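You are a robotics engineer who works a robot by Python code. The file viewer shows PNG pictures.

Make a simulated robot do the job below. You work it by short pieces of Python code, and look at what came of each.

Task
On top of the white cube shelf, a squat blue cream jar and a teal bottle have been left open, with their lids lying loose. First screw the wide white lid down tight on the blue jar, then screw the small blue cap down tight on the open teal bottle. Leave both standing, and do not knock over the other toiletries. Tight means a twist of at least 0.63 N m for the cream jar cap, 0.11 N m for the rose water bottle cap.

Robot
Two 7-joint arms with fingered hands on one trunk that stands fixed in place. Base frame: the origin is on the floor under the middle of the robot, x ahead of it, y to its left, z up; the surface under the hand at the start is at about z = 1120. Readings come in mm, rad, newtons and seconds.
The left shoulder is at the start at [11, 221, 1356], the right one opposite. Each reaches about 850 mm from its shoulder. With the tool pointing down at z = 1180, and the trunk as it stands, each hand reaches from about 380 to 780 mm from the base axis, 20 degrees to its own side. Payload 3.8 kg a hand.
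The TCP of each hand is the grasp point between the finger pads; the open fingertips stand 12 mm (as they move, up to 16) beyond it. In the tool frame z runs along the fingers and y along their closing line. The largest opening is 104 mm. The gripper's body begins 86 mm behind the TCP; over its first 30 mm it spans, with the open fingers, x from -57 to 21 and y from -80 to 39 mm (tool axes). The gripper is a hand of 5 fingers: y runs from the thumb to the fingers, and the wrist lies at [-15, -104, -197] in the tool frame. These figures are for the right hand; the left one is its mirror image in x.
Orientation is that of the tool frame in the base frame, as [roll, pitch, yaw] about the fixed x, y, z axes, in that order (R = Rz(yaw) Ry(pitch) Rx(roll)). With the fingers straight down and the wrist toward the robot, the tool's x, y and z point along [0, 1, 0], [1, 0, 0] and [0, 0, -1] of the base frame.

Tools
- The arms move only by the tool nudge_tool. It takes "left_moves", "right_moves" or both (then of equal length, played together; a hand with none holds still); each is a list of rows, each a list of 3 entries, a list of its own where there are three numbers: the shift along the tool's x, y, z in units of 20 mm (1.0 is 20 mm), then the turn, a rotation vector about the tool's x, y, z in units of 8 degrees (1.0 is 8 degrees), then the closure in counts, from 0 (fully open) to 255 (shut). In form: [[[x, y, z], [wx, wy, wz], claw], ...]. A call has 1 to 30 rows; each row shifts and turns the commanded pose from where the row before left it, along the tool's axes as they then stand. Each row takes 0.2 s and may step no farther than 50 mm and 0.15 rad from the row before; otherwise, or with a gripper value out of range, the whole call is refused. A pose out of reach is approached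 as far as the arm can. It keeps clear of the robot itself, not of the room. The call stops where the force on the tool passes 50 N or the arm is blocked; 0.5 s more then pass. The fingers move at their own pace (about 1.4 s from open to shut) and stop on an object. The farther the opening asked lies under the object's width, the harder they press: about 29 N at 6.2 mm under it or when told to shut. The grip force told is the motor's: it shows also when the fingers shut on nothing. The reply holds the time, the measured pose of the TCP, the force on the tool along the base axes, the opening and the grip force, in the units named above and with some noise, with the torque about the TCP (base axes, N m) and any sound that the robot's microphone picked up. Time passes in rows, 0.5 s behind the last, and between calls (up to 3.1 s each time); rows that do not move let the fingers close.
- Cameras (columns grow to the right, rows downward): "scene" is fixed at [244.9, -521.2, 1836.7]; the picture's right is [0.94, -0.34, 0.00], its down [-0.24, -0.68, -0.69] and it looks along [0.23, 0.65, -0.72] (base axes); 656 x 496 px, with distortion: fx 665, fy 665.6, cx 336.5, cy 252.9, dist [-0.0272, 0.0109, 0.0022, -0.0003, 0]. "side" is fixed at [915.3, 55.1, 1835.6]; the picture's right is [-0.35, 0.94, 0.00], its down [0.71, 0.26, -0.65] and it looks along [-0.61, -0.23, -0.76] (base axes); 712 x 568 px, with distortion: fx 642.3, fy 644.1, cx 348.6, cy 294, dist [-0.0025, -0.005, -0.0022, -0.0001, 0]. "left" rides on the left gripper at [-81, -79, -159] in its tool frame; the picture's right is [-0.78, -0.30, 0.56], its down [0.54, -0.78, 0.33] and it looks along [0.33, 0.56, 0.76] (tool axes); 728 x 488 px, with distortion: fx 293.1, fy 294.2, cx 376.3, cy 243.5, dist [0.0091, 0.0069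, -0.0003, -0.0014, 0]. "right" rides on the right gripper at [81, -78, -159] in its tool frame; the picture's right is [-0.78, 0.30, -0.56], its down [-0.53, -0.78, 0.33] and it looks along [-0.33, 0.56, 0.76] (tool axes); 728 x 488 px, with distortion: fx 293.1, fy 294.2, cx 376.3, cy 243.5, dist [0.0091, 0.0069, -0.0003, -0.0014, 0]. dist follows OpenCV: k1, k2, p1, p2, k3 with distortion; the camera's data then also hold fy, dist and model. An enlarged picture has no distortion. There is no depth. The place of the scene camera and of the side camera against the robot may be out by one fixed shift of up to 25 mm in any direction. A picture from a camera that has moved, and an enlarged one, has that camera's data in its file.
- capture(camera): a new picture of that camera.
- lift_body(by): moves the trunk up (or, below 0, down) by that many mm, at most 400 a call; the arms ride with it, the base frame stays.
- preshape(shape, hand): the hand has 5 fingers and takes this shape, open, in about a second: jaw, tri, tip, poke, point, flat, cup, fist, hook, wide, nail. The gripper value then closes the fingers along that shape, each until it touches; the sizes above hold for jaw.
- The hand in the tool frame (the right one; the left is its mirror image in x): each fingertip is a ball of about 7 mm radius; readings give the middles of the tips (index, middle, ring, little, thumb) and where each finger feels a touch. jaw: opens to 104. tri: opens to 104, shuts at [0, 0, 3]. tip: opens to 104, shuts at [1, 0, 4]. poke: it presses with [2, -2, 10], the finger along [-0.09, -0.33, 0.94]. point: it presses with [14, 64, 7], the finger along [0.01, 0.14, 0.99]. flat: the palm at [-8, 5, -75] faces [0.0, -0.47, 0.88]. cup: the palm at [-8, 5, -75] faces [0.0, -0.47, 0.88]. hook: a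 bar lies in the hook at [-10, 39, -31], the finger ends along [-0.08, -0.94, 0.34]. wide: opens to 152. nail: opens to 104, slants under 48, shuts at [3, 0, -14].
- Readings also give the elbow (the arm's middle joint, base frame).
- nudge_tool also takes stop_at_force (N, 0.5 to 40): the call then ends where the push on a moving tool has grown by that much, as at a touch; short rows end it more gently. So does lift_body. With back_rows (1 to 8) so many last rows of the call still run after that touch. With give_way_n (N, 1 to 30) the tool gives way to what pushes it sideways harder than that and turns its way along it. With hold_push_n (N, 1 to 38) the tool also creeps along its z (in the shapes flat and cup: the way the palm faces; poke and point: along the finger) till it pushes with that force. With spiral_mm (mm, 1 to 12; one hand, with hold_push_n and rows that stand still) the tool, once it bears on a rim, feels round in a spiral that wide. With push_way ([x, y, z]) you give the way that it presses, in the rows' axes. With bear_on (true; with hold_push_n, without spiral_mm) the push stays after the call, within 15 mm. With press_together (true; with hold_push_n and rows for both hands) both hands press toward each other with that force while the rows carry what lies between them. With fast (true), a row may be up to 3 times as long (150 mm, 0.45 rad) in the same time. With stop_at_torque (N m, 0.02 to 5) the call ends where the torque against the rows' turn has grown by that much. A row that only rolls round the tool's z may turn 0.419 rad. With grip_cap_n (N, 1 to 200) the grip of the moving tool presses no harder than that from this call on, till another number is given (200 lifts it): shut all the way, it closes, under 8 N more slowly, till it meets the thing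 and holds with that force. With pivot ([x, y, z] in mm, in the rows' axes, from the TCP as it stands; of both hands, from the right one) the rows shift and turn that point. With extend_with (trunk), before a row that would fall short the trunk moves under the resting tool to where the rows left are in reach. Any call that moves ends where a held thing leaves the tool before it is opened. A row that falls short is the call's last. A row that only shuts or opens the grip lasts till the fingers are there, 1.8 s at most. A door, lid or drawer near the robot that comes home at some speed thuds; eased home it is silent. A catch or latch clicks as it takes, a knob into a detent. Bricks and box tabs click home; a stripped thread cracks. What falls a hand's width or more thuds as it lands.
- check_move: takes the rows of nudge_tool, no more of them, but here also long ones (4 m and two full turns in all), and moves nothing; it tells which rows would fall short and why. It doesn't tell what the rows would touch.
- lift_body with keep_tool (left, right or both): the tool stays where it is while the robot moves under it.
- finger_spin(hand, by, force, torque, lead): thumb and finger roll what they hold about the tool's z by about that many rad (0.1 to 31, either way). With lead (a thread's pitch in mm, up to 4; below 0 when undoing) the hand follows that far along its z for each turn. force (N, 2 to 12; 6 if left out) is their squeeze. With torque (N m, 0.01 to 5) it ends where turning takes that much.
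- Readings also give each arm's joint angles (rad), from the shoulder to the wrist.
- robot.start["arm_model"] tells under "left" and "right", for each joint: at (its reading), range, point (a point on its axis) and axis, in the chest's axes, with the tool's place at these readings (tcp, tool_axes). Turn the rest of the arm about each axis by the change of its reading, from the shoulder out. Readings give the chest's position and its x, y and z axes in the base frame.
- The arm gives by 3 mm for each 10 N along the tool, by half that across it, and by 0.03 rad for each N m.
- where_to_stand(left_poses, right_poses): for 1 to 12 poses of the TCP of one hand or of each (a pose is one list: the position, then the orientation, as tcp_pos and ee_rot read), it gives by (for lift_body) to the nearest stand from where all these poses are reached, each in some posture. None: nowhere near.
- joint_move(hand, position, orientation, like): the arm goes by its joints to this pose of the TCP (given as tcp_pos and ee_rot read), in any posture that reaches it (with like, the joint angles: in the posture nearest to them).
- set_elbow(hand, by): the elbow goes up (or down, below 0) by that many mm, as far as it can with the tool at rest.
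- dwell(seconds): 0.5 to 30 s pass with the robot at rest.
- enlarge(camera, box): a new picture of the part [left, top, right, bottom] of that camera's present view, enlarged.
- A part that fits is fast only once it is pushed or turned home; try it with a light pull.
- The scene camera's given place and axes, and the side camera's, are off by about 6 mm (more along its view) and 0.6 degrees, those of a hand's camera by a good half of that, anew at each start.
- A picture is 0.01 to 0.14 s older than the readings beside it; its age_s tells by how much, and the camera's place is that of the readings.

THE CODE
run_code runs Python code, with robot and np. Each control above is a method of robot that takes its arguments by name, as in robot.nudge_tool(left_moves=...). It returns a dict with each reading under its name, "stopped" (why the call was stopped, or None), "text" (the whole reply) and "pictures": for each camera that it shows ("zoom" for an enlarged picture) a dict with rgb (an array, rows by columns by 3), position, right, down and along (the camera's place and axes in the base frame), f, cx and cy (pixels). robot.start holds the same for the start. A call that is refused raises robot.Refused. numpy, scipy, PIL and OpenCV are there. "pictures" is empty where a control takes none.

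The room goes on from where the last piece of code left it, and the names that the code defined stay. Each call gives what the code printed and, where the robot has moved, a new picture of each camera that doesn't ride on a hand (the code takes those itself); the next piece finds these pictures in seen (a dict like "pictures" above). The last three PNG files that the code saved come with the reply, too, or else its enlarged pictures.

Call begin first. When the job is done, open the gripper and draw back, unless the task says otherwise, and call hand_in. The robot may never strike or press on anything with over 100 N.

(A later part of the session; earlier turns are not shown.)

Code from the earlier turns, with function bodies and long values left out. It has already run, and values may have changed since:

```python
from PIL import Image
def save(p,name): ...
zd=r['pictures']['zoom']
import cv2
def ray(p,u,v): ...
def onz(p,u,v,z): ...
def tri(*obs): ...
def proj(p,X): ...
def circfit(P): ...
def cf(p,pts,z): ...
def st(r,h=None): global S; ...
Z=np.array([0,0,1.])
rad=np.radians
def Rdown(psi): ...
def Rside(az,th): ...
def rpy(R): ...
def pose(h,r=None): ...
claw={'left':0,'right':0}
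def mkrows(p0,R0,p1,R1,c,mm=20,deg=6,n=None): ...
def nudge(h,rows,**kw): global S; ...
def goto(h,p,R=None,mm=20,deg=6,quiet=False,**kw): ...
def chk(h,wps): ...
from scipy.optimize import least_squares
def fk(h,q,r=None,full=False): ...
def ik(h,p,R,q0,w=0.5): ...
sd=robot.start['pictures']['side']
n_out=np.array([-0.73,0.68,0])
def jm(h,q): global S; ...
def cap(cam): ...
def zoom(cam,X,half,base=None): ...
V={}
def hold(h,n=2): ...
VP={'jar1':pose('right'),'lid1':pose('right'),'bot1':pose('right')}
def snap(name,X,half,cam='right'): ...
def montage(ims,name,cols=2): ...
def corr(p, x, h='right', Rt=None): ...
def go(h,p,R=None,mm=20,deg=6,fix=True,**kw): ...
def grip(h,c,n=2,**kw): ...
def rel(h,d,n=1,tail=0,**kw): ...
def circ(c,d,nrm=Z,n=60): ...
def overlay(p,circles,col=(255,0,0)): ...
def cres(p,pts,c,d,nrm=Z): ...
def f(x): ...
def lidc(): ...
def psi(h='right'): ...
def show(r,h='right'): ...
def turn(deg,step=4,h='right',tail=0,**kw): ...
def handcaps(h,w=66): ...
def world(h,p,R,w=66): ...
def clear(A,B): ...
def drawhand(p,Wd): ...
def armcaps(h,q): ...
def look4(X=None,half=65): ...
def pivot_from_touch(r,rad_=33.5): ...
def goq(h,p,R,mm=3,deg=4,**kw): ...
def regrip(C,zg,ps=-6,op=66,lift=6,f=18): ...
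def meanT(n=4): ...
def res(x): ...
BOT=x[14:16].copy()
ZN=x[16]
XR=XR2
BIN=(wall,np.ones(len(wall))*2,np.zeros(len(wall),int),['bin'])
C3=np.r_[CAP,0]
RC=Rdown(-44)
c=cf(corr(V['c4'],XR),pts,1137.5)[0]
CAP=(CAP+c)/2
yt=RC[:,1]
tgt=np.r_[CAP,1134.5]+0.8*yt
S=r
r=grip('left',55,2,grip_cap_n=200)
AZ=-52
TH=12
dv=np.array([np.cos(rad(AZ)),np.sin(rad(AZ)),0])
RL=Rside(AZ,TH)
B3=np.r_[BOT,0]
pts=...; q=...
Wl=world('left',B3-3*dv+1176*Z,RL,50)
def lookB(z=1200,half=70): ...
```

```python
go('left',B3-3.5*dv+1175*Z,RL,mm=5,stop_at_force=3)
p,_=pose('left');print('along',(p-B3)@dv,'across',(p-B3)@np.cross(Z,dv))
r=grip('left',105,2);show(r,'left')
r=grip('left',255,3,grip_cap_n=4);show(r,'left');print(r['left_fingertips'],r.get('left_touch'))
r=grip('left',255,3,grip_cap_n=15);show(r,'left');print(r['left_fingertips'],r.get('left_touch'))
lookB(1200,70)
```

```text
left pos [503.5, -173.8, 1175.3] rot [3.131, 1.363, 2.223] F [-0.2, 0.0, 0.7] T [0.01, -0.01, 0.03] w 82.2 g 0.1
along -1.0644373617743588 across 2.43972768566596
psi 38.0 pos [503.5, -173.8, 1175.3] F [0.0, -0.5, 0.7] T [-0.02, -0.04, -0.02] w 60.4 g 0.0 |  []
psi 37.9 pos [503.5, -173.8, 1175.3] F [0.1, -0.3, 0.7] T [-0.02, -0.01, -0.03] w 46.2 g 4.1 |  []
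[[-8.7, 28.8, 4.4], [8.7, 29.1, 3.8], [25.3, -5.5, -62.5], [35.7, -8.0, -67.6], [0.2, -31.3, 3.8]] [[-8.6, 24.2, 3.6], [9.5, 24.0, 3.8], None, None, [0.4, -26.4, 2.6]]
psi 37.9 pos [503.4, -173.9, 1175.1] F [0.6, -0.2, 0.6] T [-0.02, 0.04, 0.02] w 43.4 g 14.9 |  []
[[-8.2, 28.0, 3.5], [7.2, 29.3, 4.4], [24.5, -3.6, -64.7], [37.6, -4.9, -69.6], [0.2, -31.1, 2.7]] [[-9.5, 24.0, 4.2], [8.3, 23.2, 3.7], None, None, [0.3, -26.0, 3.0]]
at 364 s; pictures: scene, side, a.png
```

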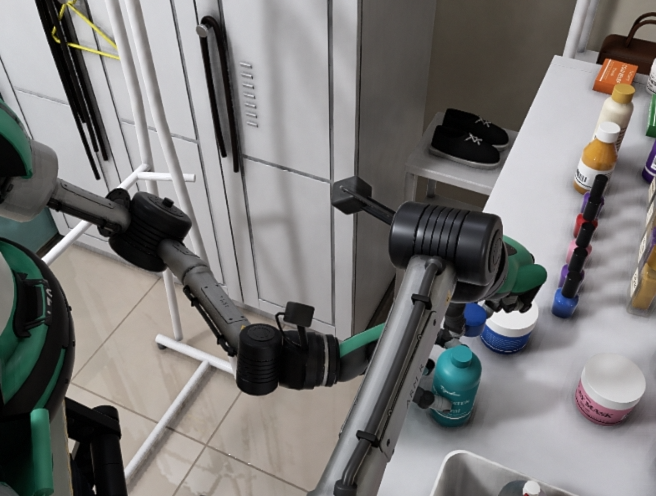

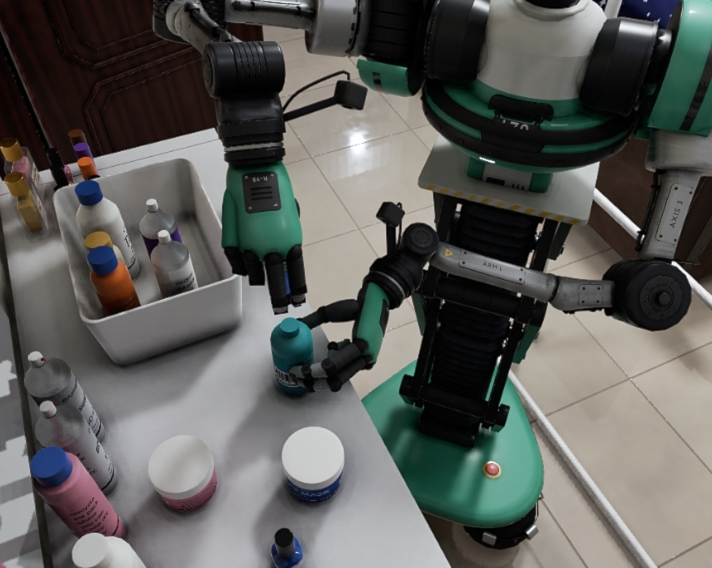

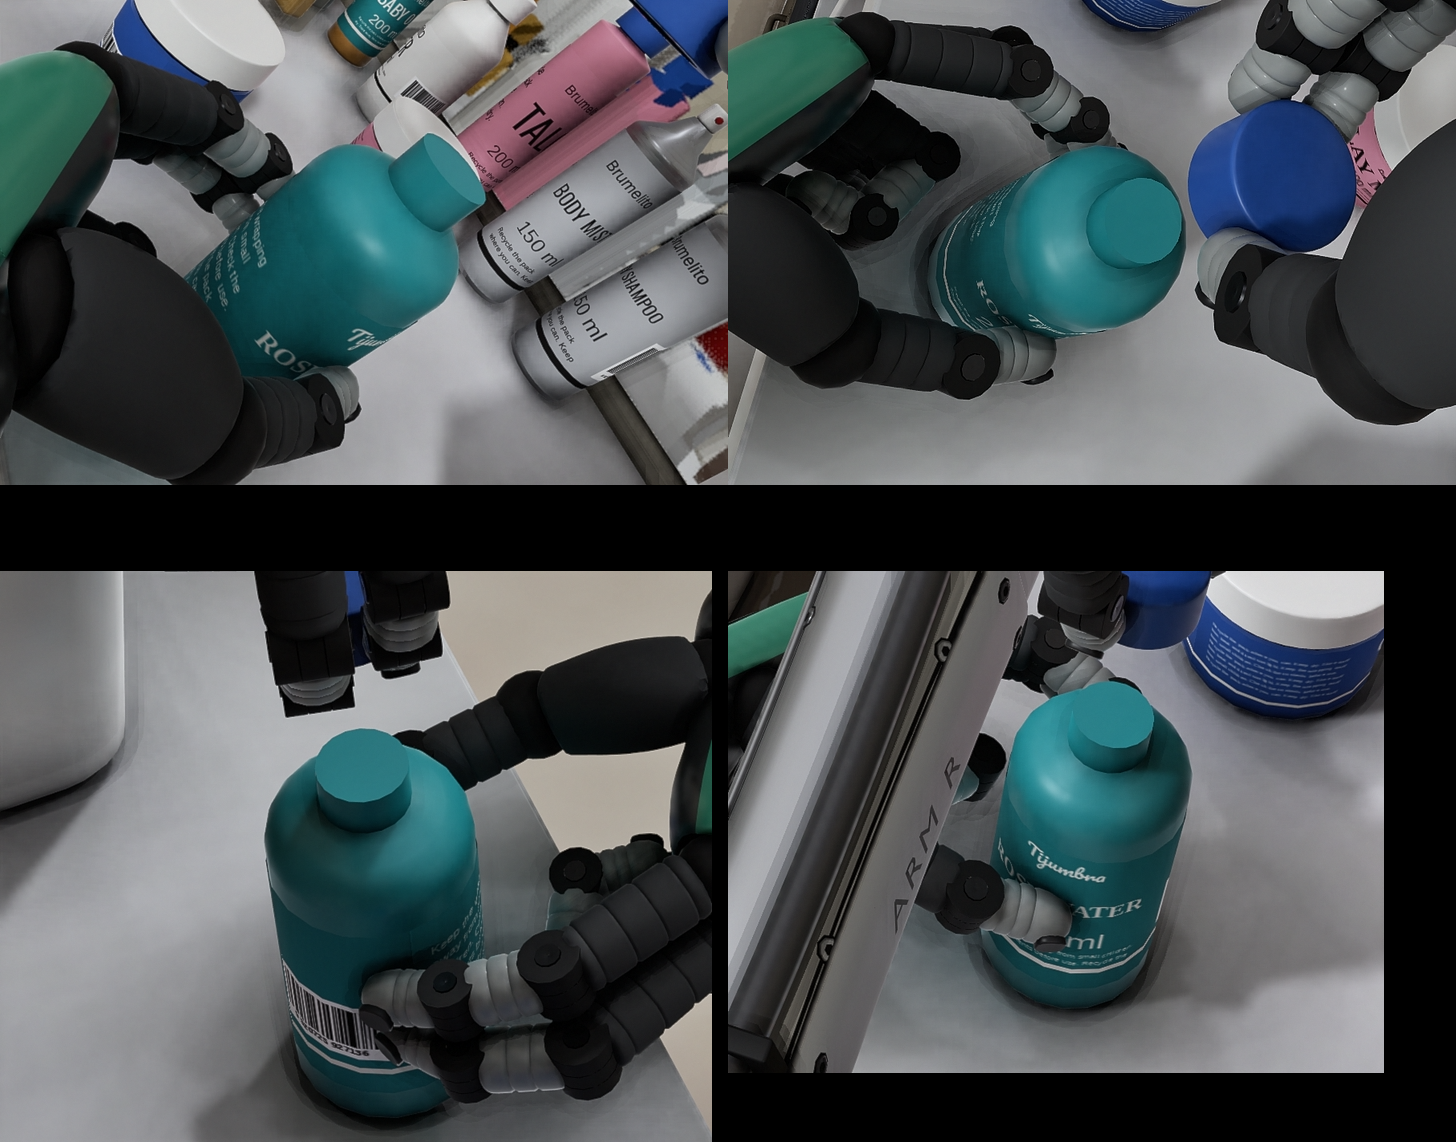

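```python
pts=[(415,178),(442,190),(453,220),(442,252),(415,264),(388,252),(376,220),(388,190)]
print('neck now',cf(corr(V['Ra'],XR),pts,ZN))
zs2=robot.enlarge(camera='side',box=[245,305,340,400])['pictures']['zoom']
go('right',np.r_[BOT+[1,1],1278],Rdown(55),mm=6,deg=3);show(S,'left')
print(S['right_touch'],S['right_joint angles'])
snap('h2',(*BOT,1255),38);snap('hL',(*BOT,1245),38,'left')
a=Image.fromarray(np.asarray(sd['rgb']).astype(np.uint8)).crop((245,305,340,400))
montage([V['h2'],V['hL'],zoom('side',(*BOT,1245),38),zoom('scene',(*BOT,1245),38)],'a.png')
zd3=robot.enlarge(camera='side',box=[230,300,470,568])['pictures']['zoom']
big=lambda im:cv2.resize(np.asarray(im['rgb'])[20:220,160:310].astype(np.uint8),None,fx=3,fy=3,interpolation=cv2.INTER_CUBIC)
montage([big(zd),big(zd3)],'b.png')
```

```text
neck now (array([ 503.537, -175.442]), np.float64(21.57498476965284), np.float64(0.14558268085127085))
right pos [501.9, -175.1, 1278.2] rot [-3.135, 0.007, 2.538] F [-0.5, -0.1, 0.3] T [0.01, 0.0, 0.0] w 22.9 g 10.2
psi 38.0 pos [503.6, -173.8, 1175.2] F [0.4, 0.1, 0.2] T [0.02, -0.03, 0.0] w 43.5 g 15.5 |  []
[[5.3, 13.3, 4.1], [-8.2, 15.5, 3.8], None, None, [-1.8, -15.5, 3.4]] [1.829, 0.993, -1.555, 1.667, 1.904, -1.168, -0.293]
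at 369 s; pictures: scene, side, a.png, b.png
```

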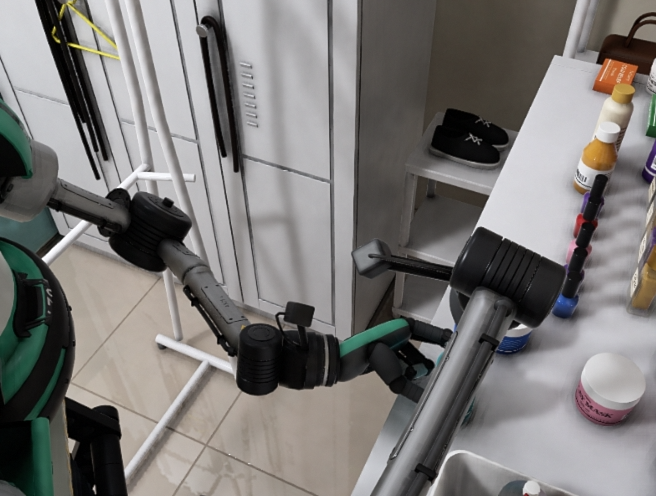

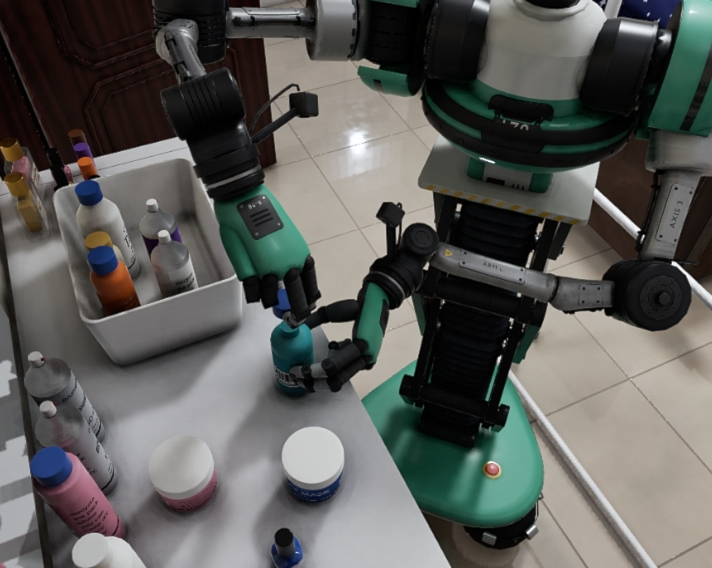

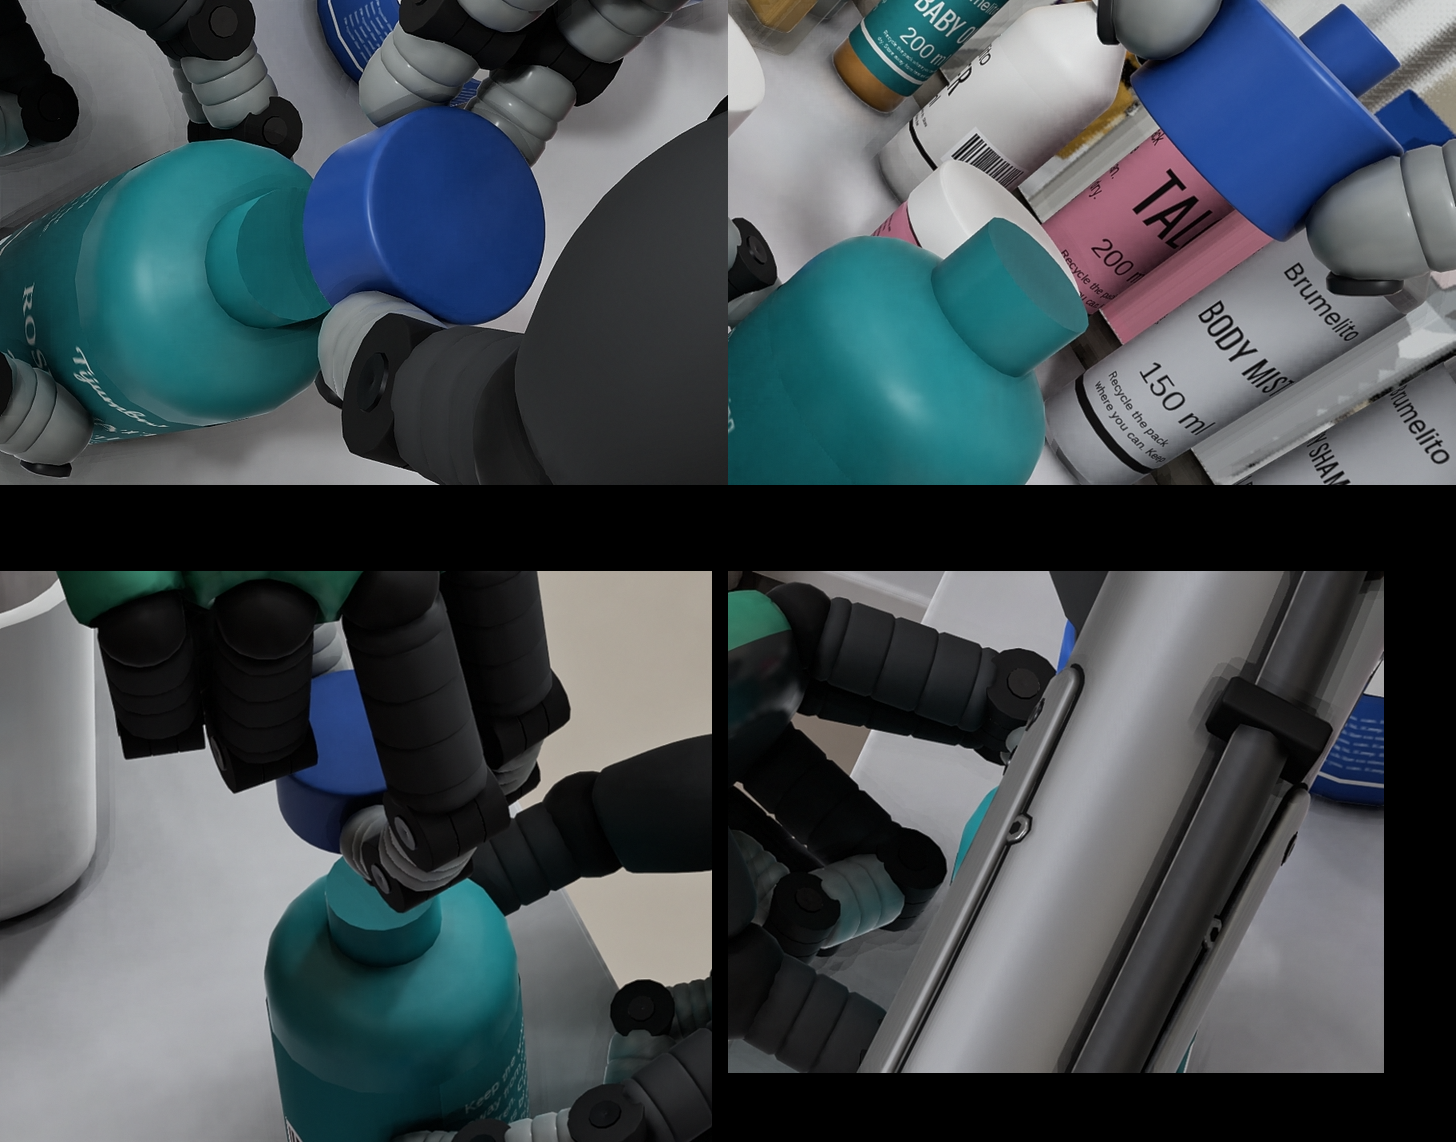

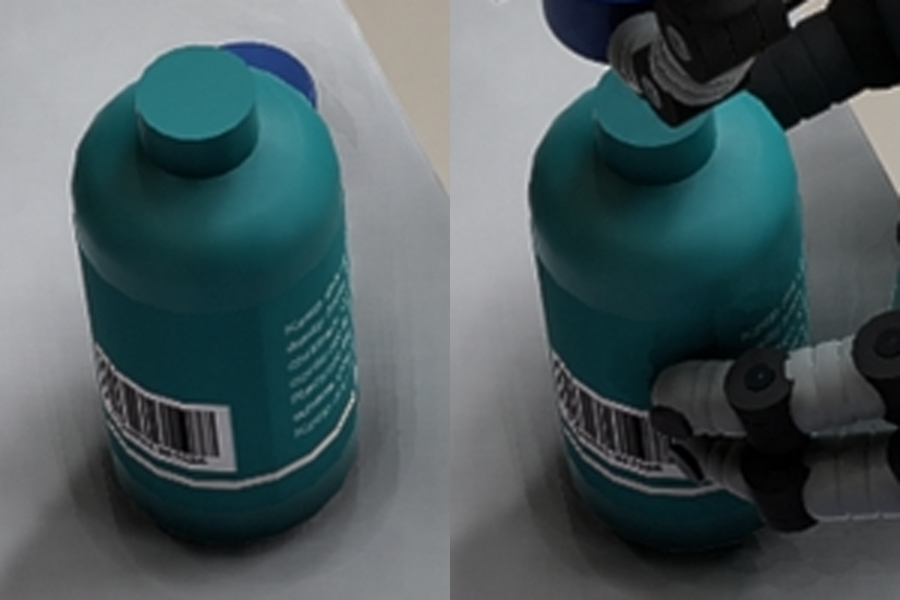

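```python
pR=corr(V['h2'],XR);P,R=VP['h2']
ctop=[(445,107),(500,128),(535,172),(545,225),(528,285),(480,320),(420,302),(380,258),(368,200),(385,140)]
cbot=[(303,225),(310,270),(312,182)]
ntop=[(270,192),(245,215),(237,255),(255,295),(300,320)]
print('cap top',cf(pR,ctop,P[2]+3.6),'neck',cf(pR,ntop,ZN),P)
NK=np.array([503.5,-175.4])
lt=[(272,218),(305,235),(340,275),(360,320),(353,329),(320,312),(275,265),(252,232)]
def f(x):
    p=dict(V['hL']);p['position']=p['position']+x[:3]
    return np.r_[cres(p,lt,np.r_[NK,ZN],21.6),x[:3]*0.05]
s=least_squares(f,np.zeros(3));print(s.x,np.std(s.fun))
pL=dict(V['hL']);pL['position']=pL['position']+s.x
off=R.T@(np.r_[cf(pR,ctop,P[2]+3.6)[0],P[2]]-P);print('offset in tool',off)
cc=P+R@off
C=[circ(cc+R@[0,0,-3.6],30.2,R[:,2]),circ(cc+R@[0,0,13.9],30.4,R[:,2]),circ(np.r_[NK,ZN],21.6)]
montage([overlay(pR,C),overlay(pL,C)],'a.png')
```

```text
cap top (array([ 503.533, -175.743]), np.float64(29.70148562488126), np.float64(0.17376920748714356)) neck (array([ 502.783, -174.194]), np.float64(21.70035615008457), np.float64(0.16149704293806155)) [ 501.9 -175.1 1278.2]
[13.381 -7.115 -3.23 ] 0.7320735351543962
offset in tool [-1.71   0.397  0.009]
at 369 s; pictures: a.png
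```

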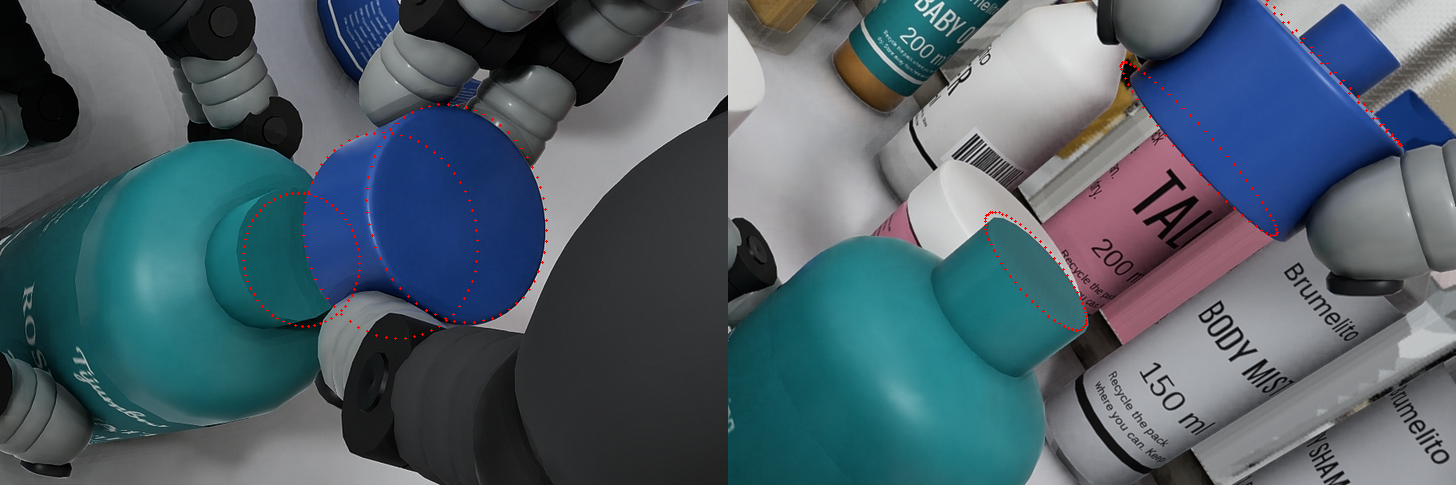

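```python
OFF=np.array([-1.7,0.4,0]);TG=np.array([501.2,-173.9])
p,_=pose('right');r=rel('right',np.r_[TG,1256]-p,6,2);show(r)
for k in range(4):
    p,_=pose('right');e=np.r_[TG-p[:2],0]
    if np.linalg.norm(e)<0.6:break
    r=rel('right',e*0.6+np.array([0,0,-0.3]),2,2);show(r)
show(r,'left');print(r['right_ee_rot'])
snap('h3',(*BOT,1240),32);snap('hL3',(*BOT,1235),32,'left')
pR=corr(V['h3'],XR);P,R=VP['h3'];cc=P+R@OFF;print(cc)
pL=dict(V['hL3']);pL['position']=pL['position']+s.x
C=[circ(cc+R@[0,0,-3.6],30.2,R[:,2]),circ(cc+R@[0,0,13.9],30.4,R[:,2]),circ(np.r_[cc[:2],ZN],21.6),circ(np.r_[cc[:2],1224],22.5)]
montage([overlay(pR,C),overlay(pL,C),zoom('side',(*BOT,1235),32)],'a.png')
```

```text
psi 55.4 pos [502.3, -175.0, 1254.7] F [-0.1, -0.4, 0.0] T [0.0, 0.0, -0.04] w 22.4 g 9.6 |  []
psi 55.4 pos [499.9, -174.6, 1253.6] F [0.7, -1.1, -0.1] T [-0.01, -0.02, 0.02] w 22.4 g 10.3 |  []
psi 55.4 pos [500.5, -173.2, 1255.7] F [-0.3, 0.0, -0.3] T [0.0, 0.02, -0.01] w 22.4 g 10.0 |  []
psi 55.4 pos [501.9, -173.5, 1253.8] F [0.5, 0.5, -1.0] T [-0.01, 0.02, -0.02] w 22.9 g 9.4 |  []
psi 55.4 pos [501.9, -172.8, 1252.3] F [0.1, 0.4, -0.2] T [0.01, 0.02, -0.01] w 22.9 g 9.7 |  []
psi 38.0 pos [503.5, -173.9, 1175.2] F [-0.3, 0.9, 0.4] T [-0.01, 0.03, -0.01] w 42.3 g 15.0 |  []
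[-3.135, 0.007, 2.538]
[ 503.527 -173.436 1252.309]
at 374 s; pictures: scene, side, a.png
```

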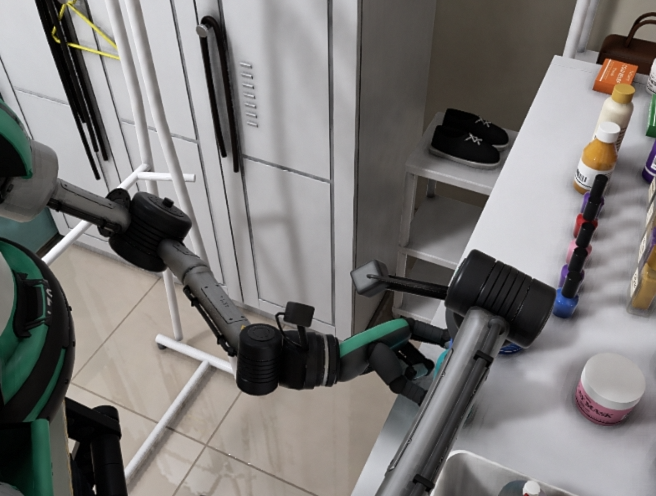

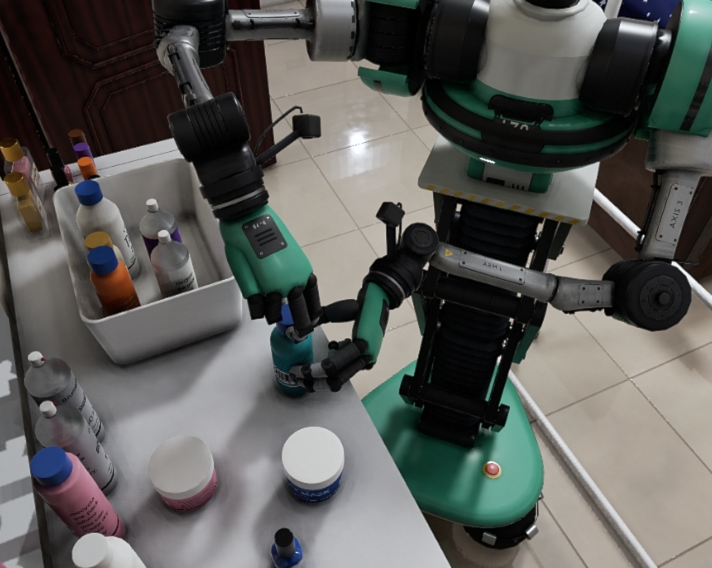

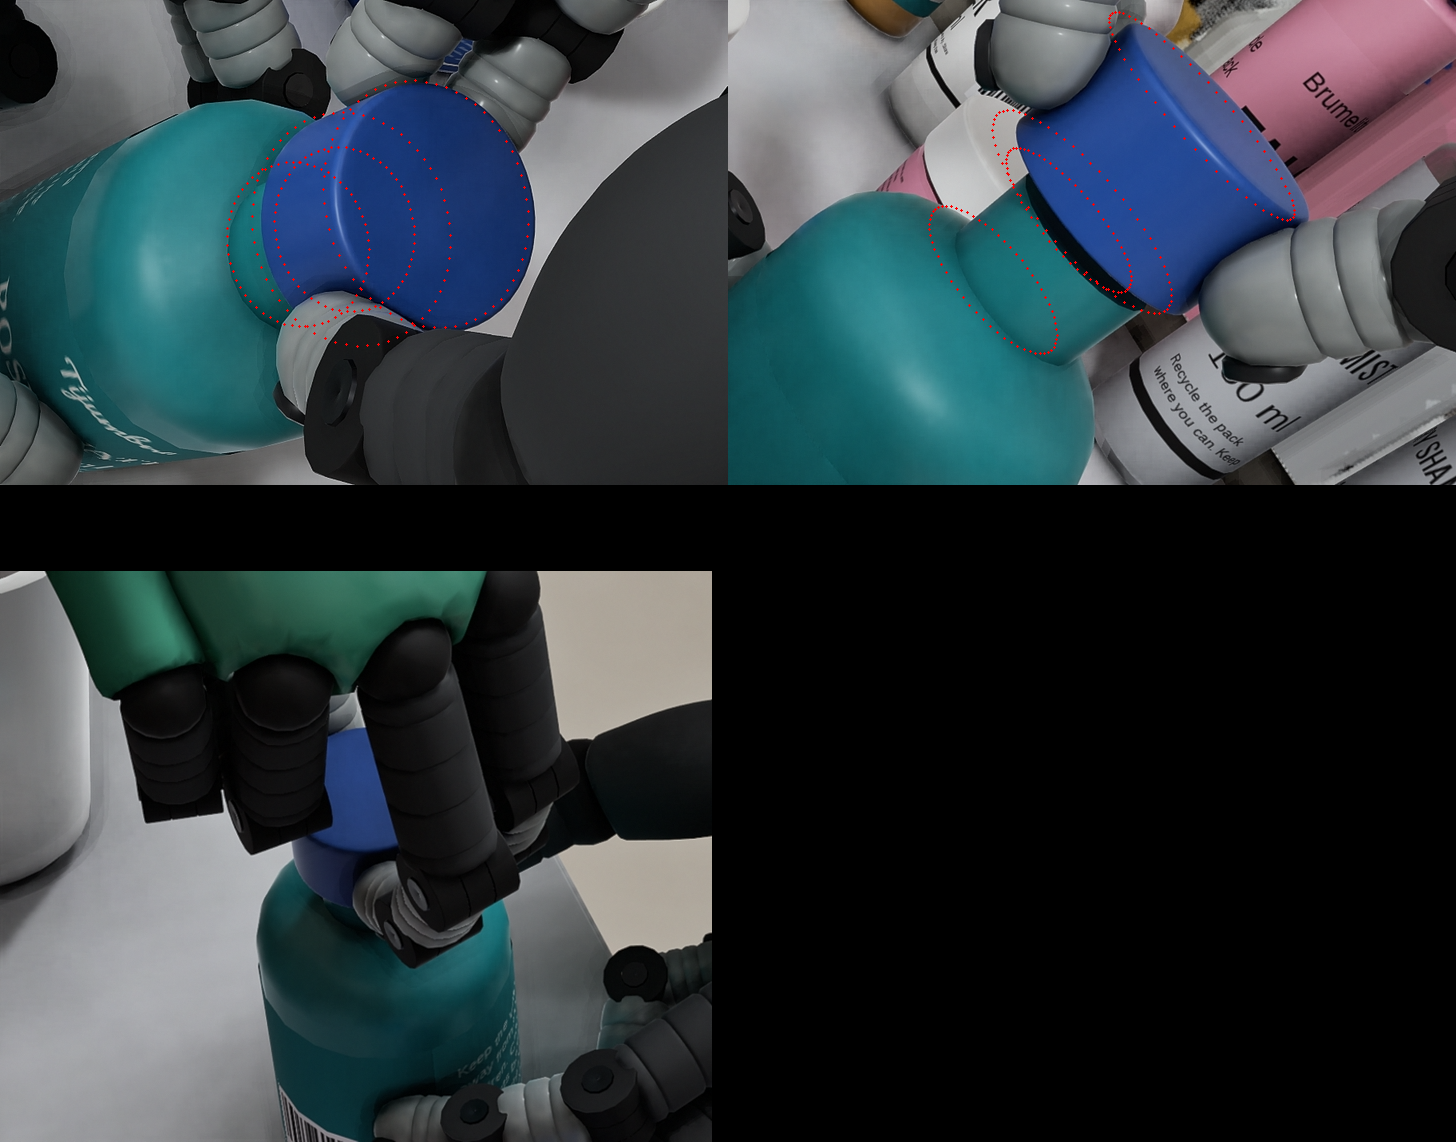

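```python
r=rel('right',(-0.3,-0.4,-16),24,stop_at_force=2.5);show(r);show(r,'left')
r=robot.dwell(seconds=1.0);S=r;show(r);print(r['right_touch'])
montage([snap('h4',(*BOT,1235),32),snap('hL4',(*BOT,1232),32,'left')],'a.png')
```

```text
psi 55.4 pos [501.2, -172.9, 1242.1] F [-0.1, -0.5, 1.1] T [0.0, -0.06, -0.01] w 23.2 g 9.9 | stopped in row 21 (right hand): the force on the tool changed by as much as was asked; the commanded pose now lies on the row's line, as far along as the tool got []
psi 37.9 pos [503.5, -173.8, 1175.3] F [1.5, -0.4, 1.0] T [-0.01, 0.0, 0.01] w 42.1 g 14.5 | stopped in row 21 (right hand): the force on the tool changed by as much as was asked; the commanded pose now lies on the row's line, as far along as the tool got []
psi 55.4 pos [501.2, -173.0, 1242.1] F [-1.2, -0.2, 0.9] T [0.03, -0.01, 0.0] w 23.2 g 10.0 |  []
[[5.5, 12.7, 3.9], [-7.9, 13.9, 3.6], None, None, [-1.6, -15.4, 2.8]]
at 380 s; pictures: scene, side, a.png
```

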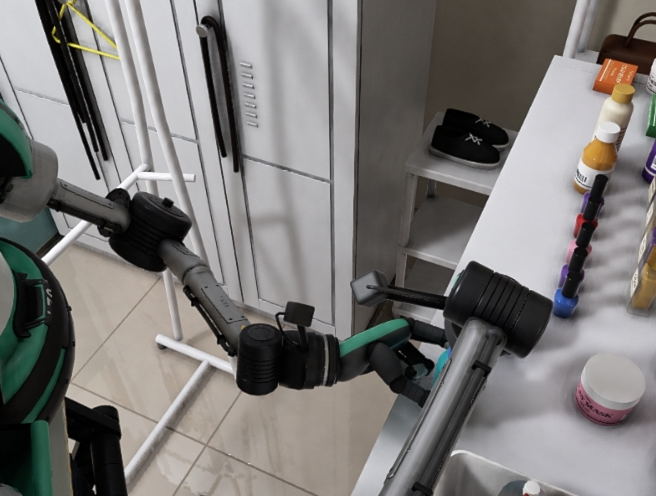

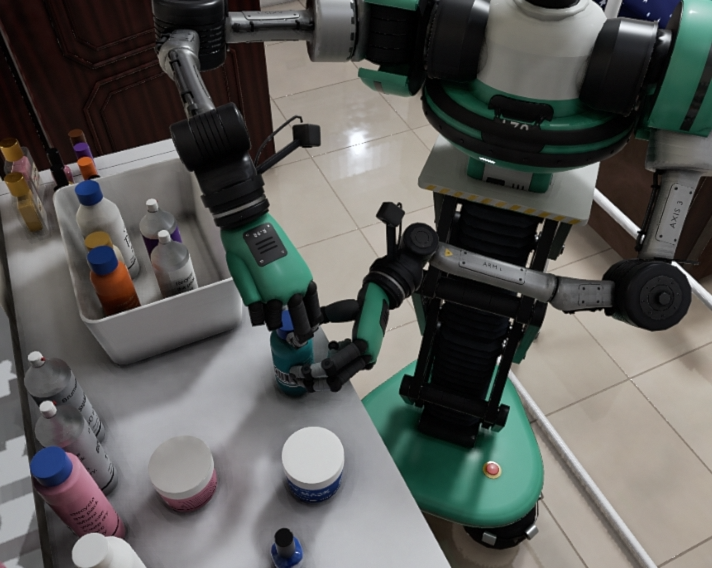

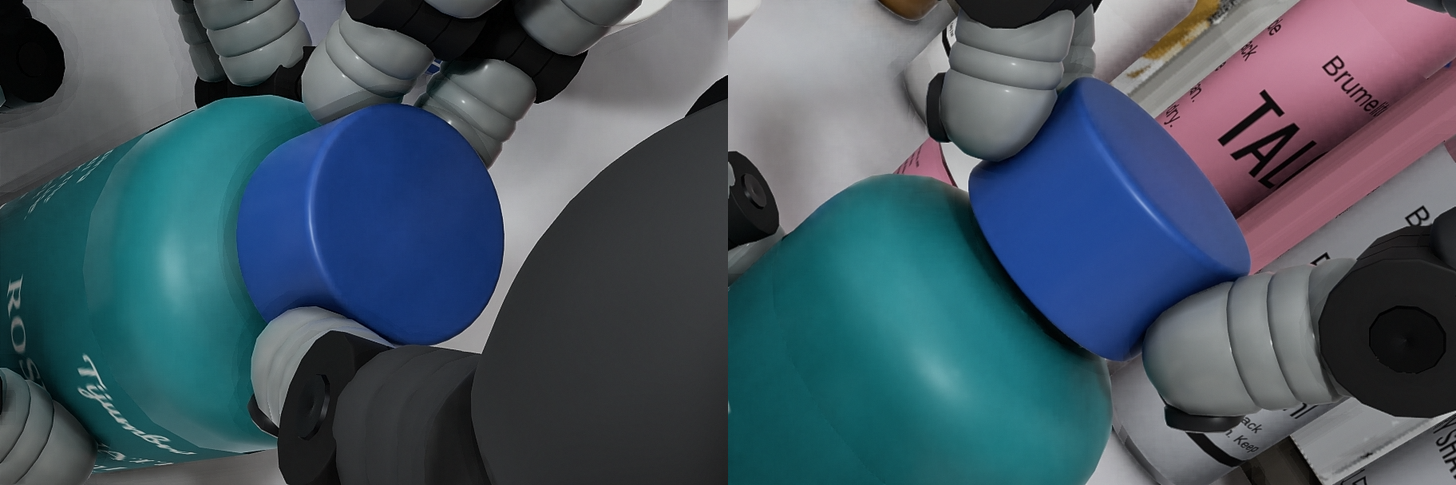

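```python
pv=OFF.tolist();TOTB=0
r=grip('right',255,6,hold_push_n=4,grip_cap_n=9);show(r);show(r,'left')
for i in range(3):
    a0=psi();r=turn(29,2.5,hold_push_n=4,pivot=pv,stop_at_torque=0.09);show(r,'left');TOTB+=a0-psi()
    if r['stopped']:break
print(TOTB,meanT(4),r['right_joint angles'])
montage([snap('h4',(*BOT,1235),32),snap('hL4',(*BOT,1232),32,'left'),zoom('side',(*BOT,1200),60),zoom('scene',(*BOT,1200),60)],'a.png')
```

```text
psi 55.4 pos [501.4, -173.8, 1240.0] F [-1.4, 0.1, 4.9] T [0.0, -0.06, -0.02] w 23.7 g 8.9 |  []
psi 37.9 pos [503.4, -173.7, 1175.3] F [1.3, 0.1, 0.7] T [-0.03, 0.02, -0.01] w 42.1 g 15.0 |  []
psi 26.3 pos [502.4, -173.1, 1239.9] F [-0.9, -0.1, 2.5] T [-0.03, 0.03, 0.01] w 22.8 g 9.3 |  []
psi 37.9 pos [503.3, -173.8, 1175.3] F [1.4, 0.2, 0.0] T [-0.01, 0.02, -0.03] w 42.1 g 15.0 |  []
psi -2.6 pos [502.5, -173.5, 1239.4] F [-0.5, -0.5, 2.9] T [0.02, 0.0, 0.09] w 22.4 g 9.0 |  []
psi 38.0 pos [503.3, -173.8, 1175.3] F [0.9, 0.0, 0.1] T [-0.01, -0.02, -0.03] w 42.1 g 15.1 |  []
psi -31.8 pos [504.2, -172.2, 1238.9] F [-1.2, 0.2, 3.2] T [-0.01, -0.01, 0.03] w 23.5 g 8.9 |  []
psi 38.0 pos [503.2, -173.7, 1175.4] F [0.3, -0.3, -0.3] T [0.03, 0.02, -0.04] w 41.6 g 14.9 |  []
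87.25902332356249 (array([-0.005,  0.005,  0.01 ]), array([ 0.045, -0.022, -0.018])) [1.876, 0.787, -1.688, 1.883, 1.152, -1.637, 1.611]
at 392 s; pictures: scene, side, a.png
```

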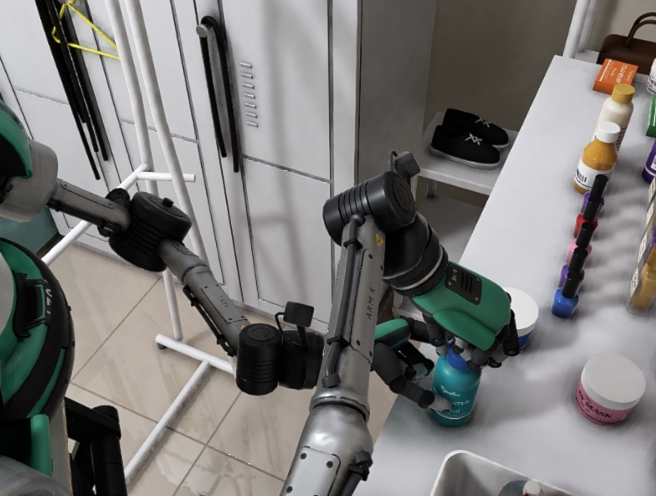

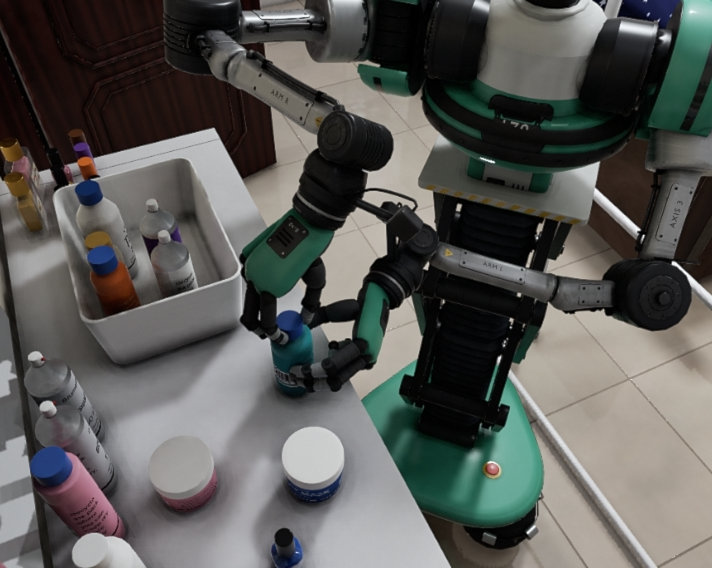

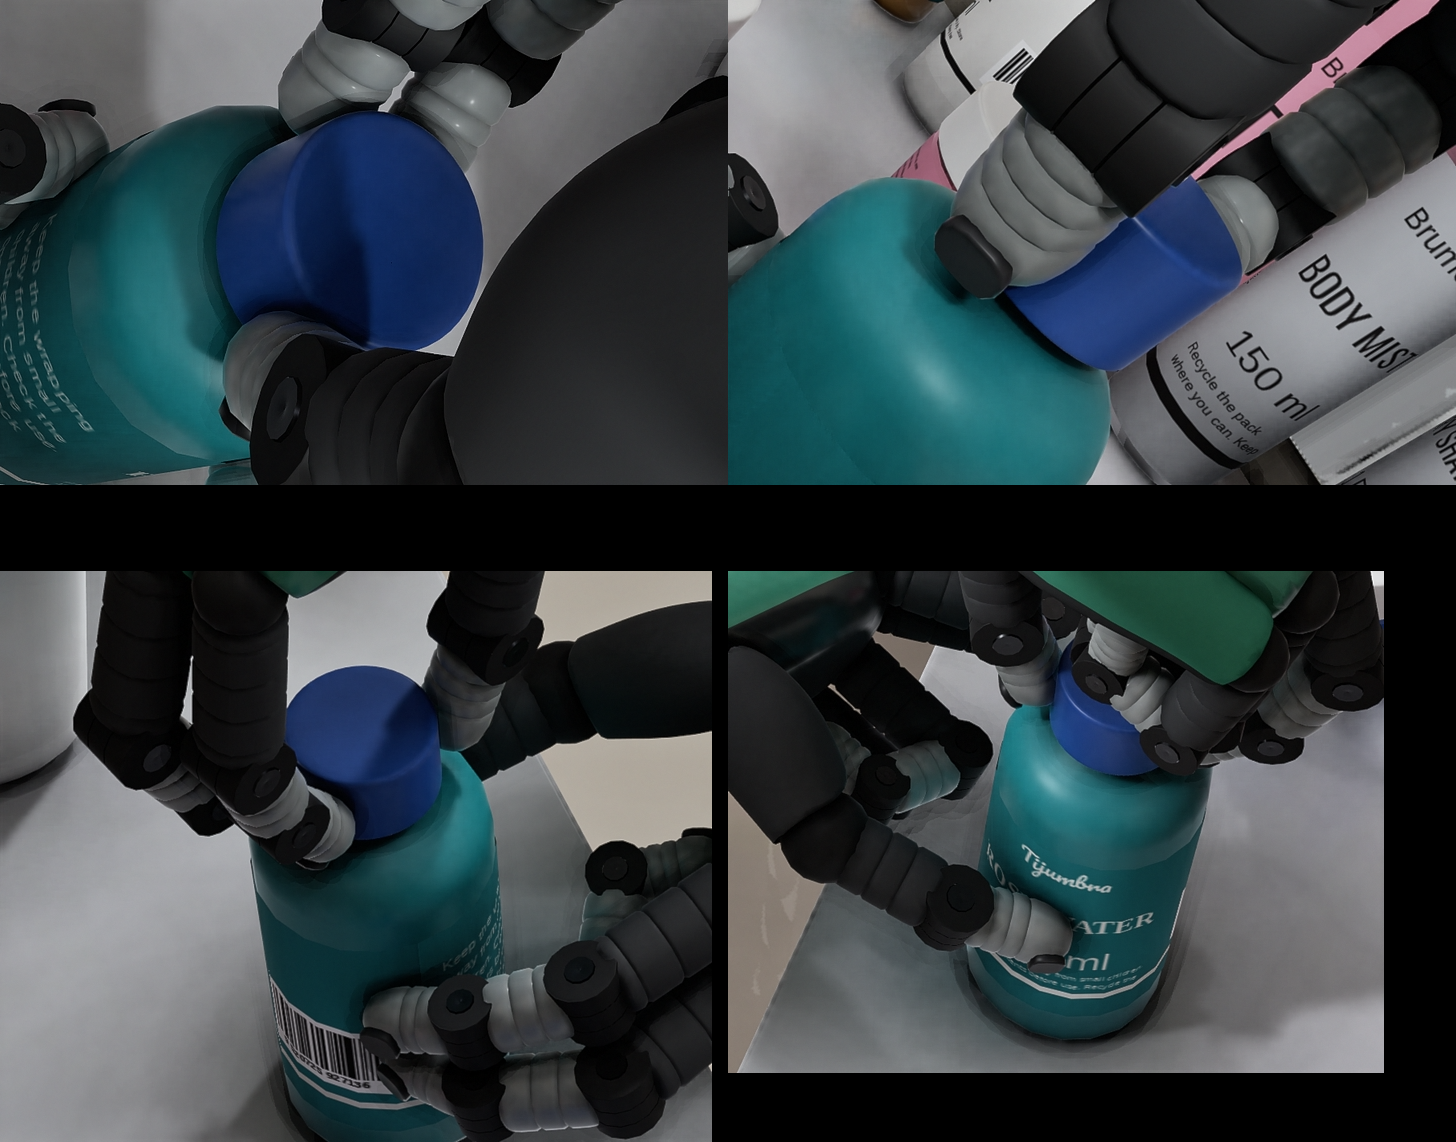

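```python
BC=np.array([503.2,-174.1]);zg=1240.3
def regripB(zg,ps=55,f=9):
    r=rel('right',(0,0,0.8),1,1)
    r=grip('right',148,2)
    r=goq('right',np.r_[BC,zg+0.5],Rdown(psi()),mm=3)
    r=goq('right',np.r_[BC,zg],Rdown(ps),deg=5,stop_at_force=3)
    if r['stopped']: show(r);raise RuntimeError('stopped on return')
    for k in range(2):
        p,_=pose('right')
        if np.linalg.norm(p-np.r_[BC,zg])>1.4: r=rel('right',(np.r_[BC,zg]-p)*0.6,2,2)
    r=grip('right',255,2,grip_cap_n=4)
    r=grip('right',255,2,grip_cap_n=f);show(r);print('  touch',r.get('right_touch'))
    p,R=pose('right');v=R.T@(np.r_[BC,p[2]]-p);t=np.array(pivot_from_touch(r,15.1));print('  pivot',v,t)
    return [float(a) for a in (v+t)/2*np.array([1,1,0])]
done=False
for k in range(2):
    pv=regripB(zg)
    r=grip('right',255,3,hold_push_n=3)
    for i in range(3):
        a0=psi();r=turn(29,2,hold_push_n=3,pivot=pv,stop_at_torque=0.08);TOTB+=a0-psi()
        stp=r['stopped'];m=meanT(2);print('  total',round(TOTB),m[0][2],m[1][2])
        if stp or (m[0][2]-m[1][2])/2>0.06:done=True;break
    zg-=0.6
    if done:break
montage([snap('h4',(*BOT,1235),32),snap('hL4',(*BOT,1232),32,'left'),zoom('side',(*BOT,1200),60),zoom('scene',(*BOT,1200),60)],'a.png')
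```

```text
psi 55.0 pos [502.0, -173.6, 1240.3] F [-0.4, 0.6, 0.0] T [0.0, -0.04, 0.0] w 23.1 g 8.0 |  []
  touch [[6.8, 11.8, 4.1], [-7.1, 13.3, 3.9], None, None, [-0.1, -16.4, 2.2]]
  pivot [-1.27   0.28  -0.003] [-0.949 -1.004  0.   ]
psi 26.3 pos [503.7, -172.7, 1239.0] F [0.4, -0.7, 3.2] T [0.02, 0.0, 0.02] w 23.2 g 9.2 |  []
  total 116 0.035 -0.05
psi -2.8 pos [504.2, -173.8, 1237.6] F [-1.0, -0.8, 2.9] T [0.01, -0.04, 0.04] w 23.0 g 9.0 |  []
  total 145 0.04 -0.045
psi -32.1 pos [504.2, -172.9, 1239.1] F [0.3, -0.5, 2.9] T [0.02, -0.02, 0.03] w 21.5 g 8.5 |  []
  total 174 0.045 -0.035
psi 55.2 pos [503.0, -174.2, 1239.5] F [-0.8, 0.0, 0.1] T [-0.03, 0.0, 0.04] w 25.3 g 9.0 |  []
  touch [[6.4, 12.9, 4.0], [-8.2, 13.8, 2.2], None, None, [0.1, -16.3, 3.0]]
  pivot [-0.107  0.196 -0.002] [-1.006 -0.4    0.   ]
psi 26.5 pos [502.3, -172.4, 1238.1] F [0.3, 1.4, 2.5] T [-0.02, -0.03, 0.07] w 25.2 g 9.1 |  []
  total 203 0.025 -0.030000000000000002
psi -2.7 pos [502.9, -172.1, 1238.1] F [0.9, -0.6, 3.2] T [0.01, -0.01, 0.01] w 24.8 g 9.0 |  []
  total 232 0.03 -0.030000000000000002
psi -31.3 pos [503.8, -172.6, 1236.7] F [0.7, -0.6, 3.2] T [-0.01, 0.06, 0.08] w 25.6 g 9.0 |  []
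  total 261 0.11 -0.115
at 442 s; pictures: scene, side, a.png
```

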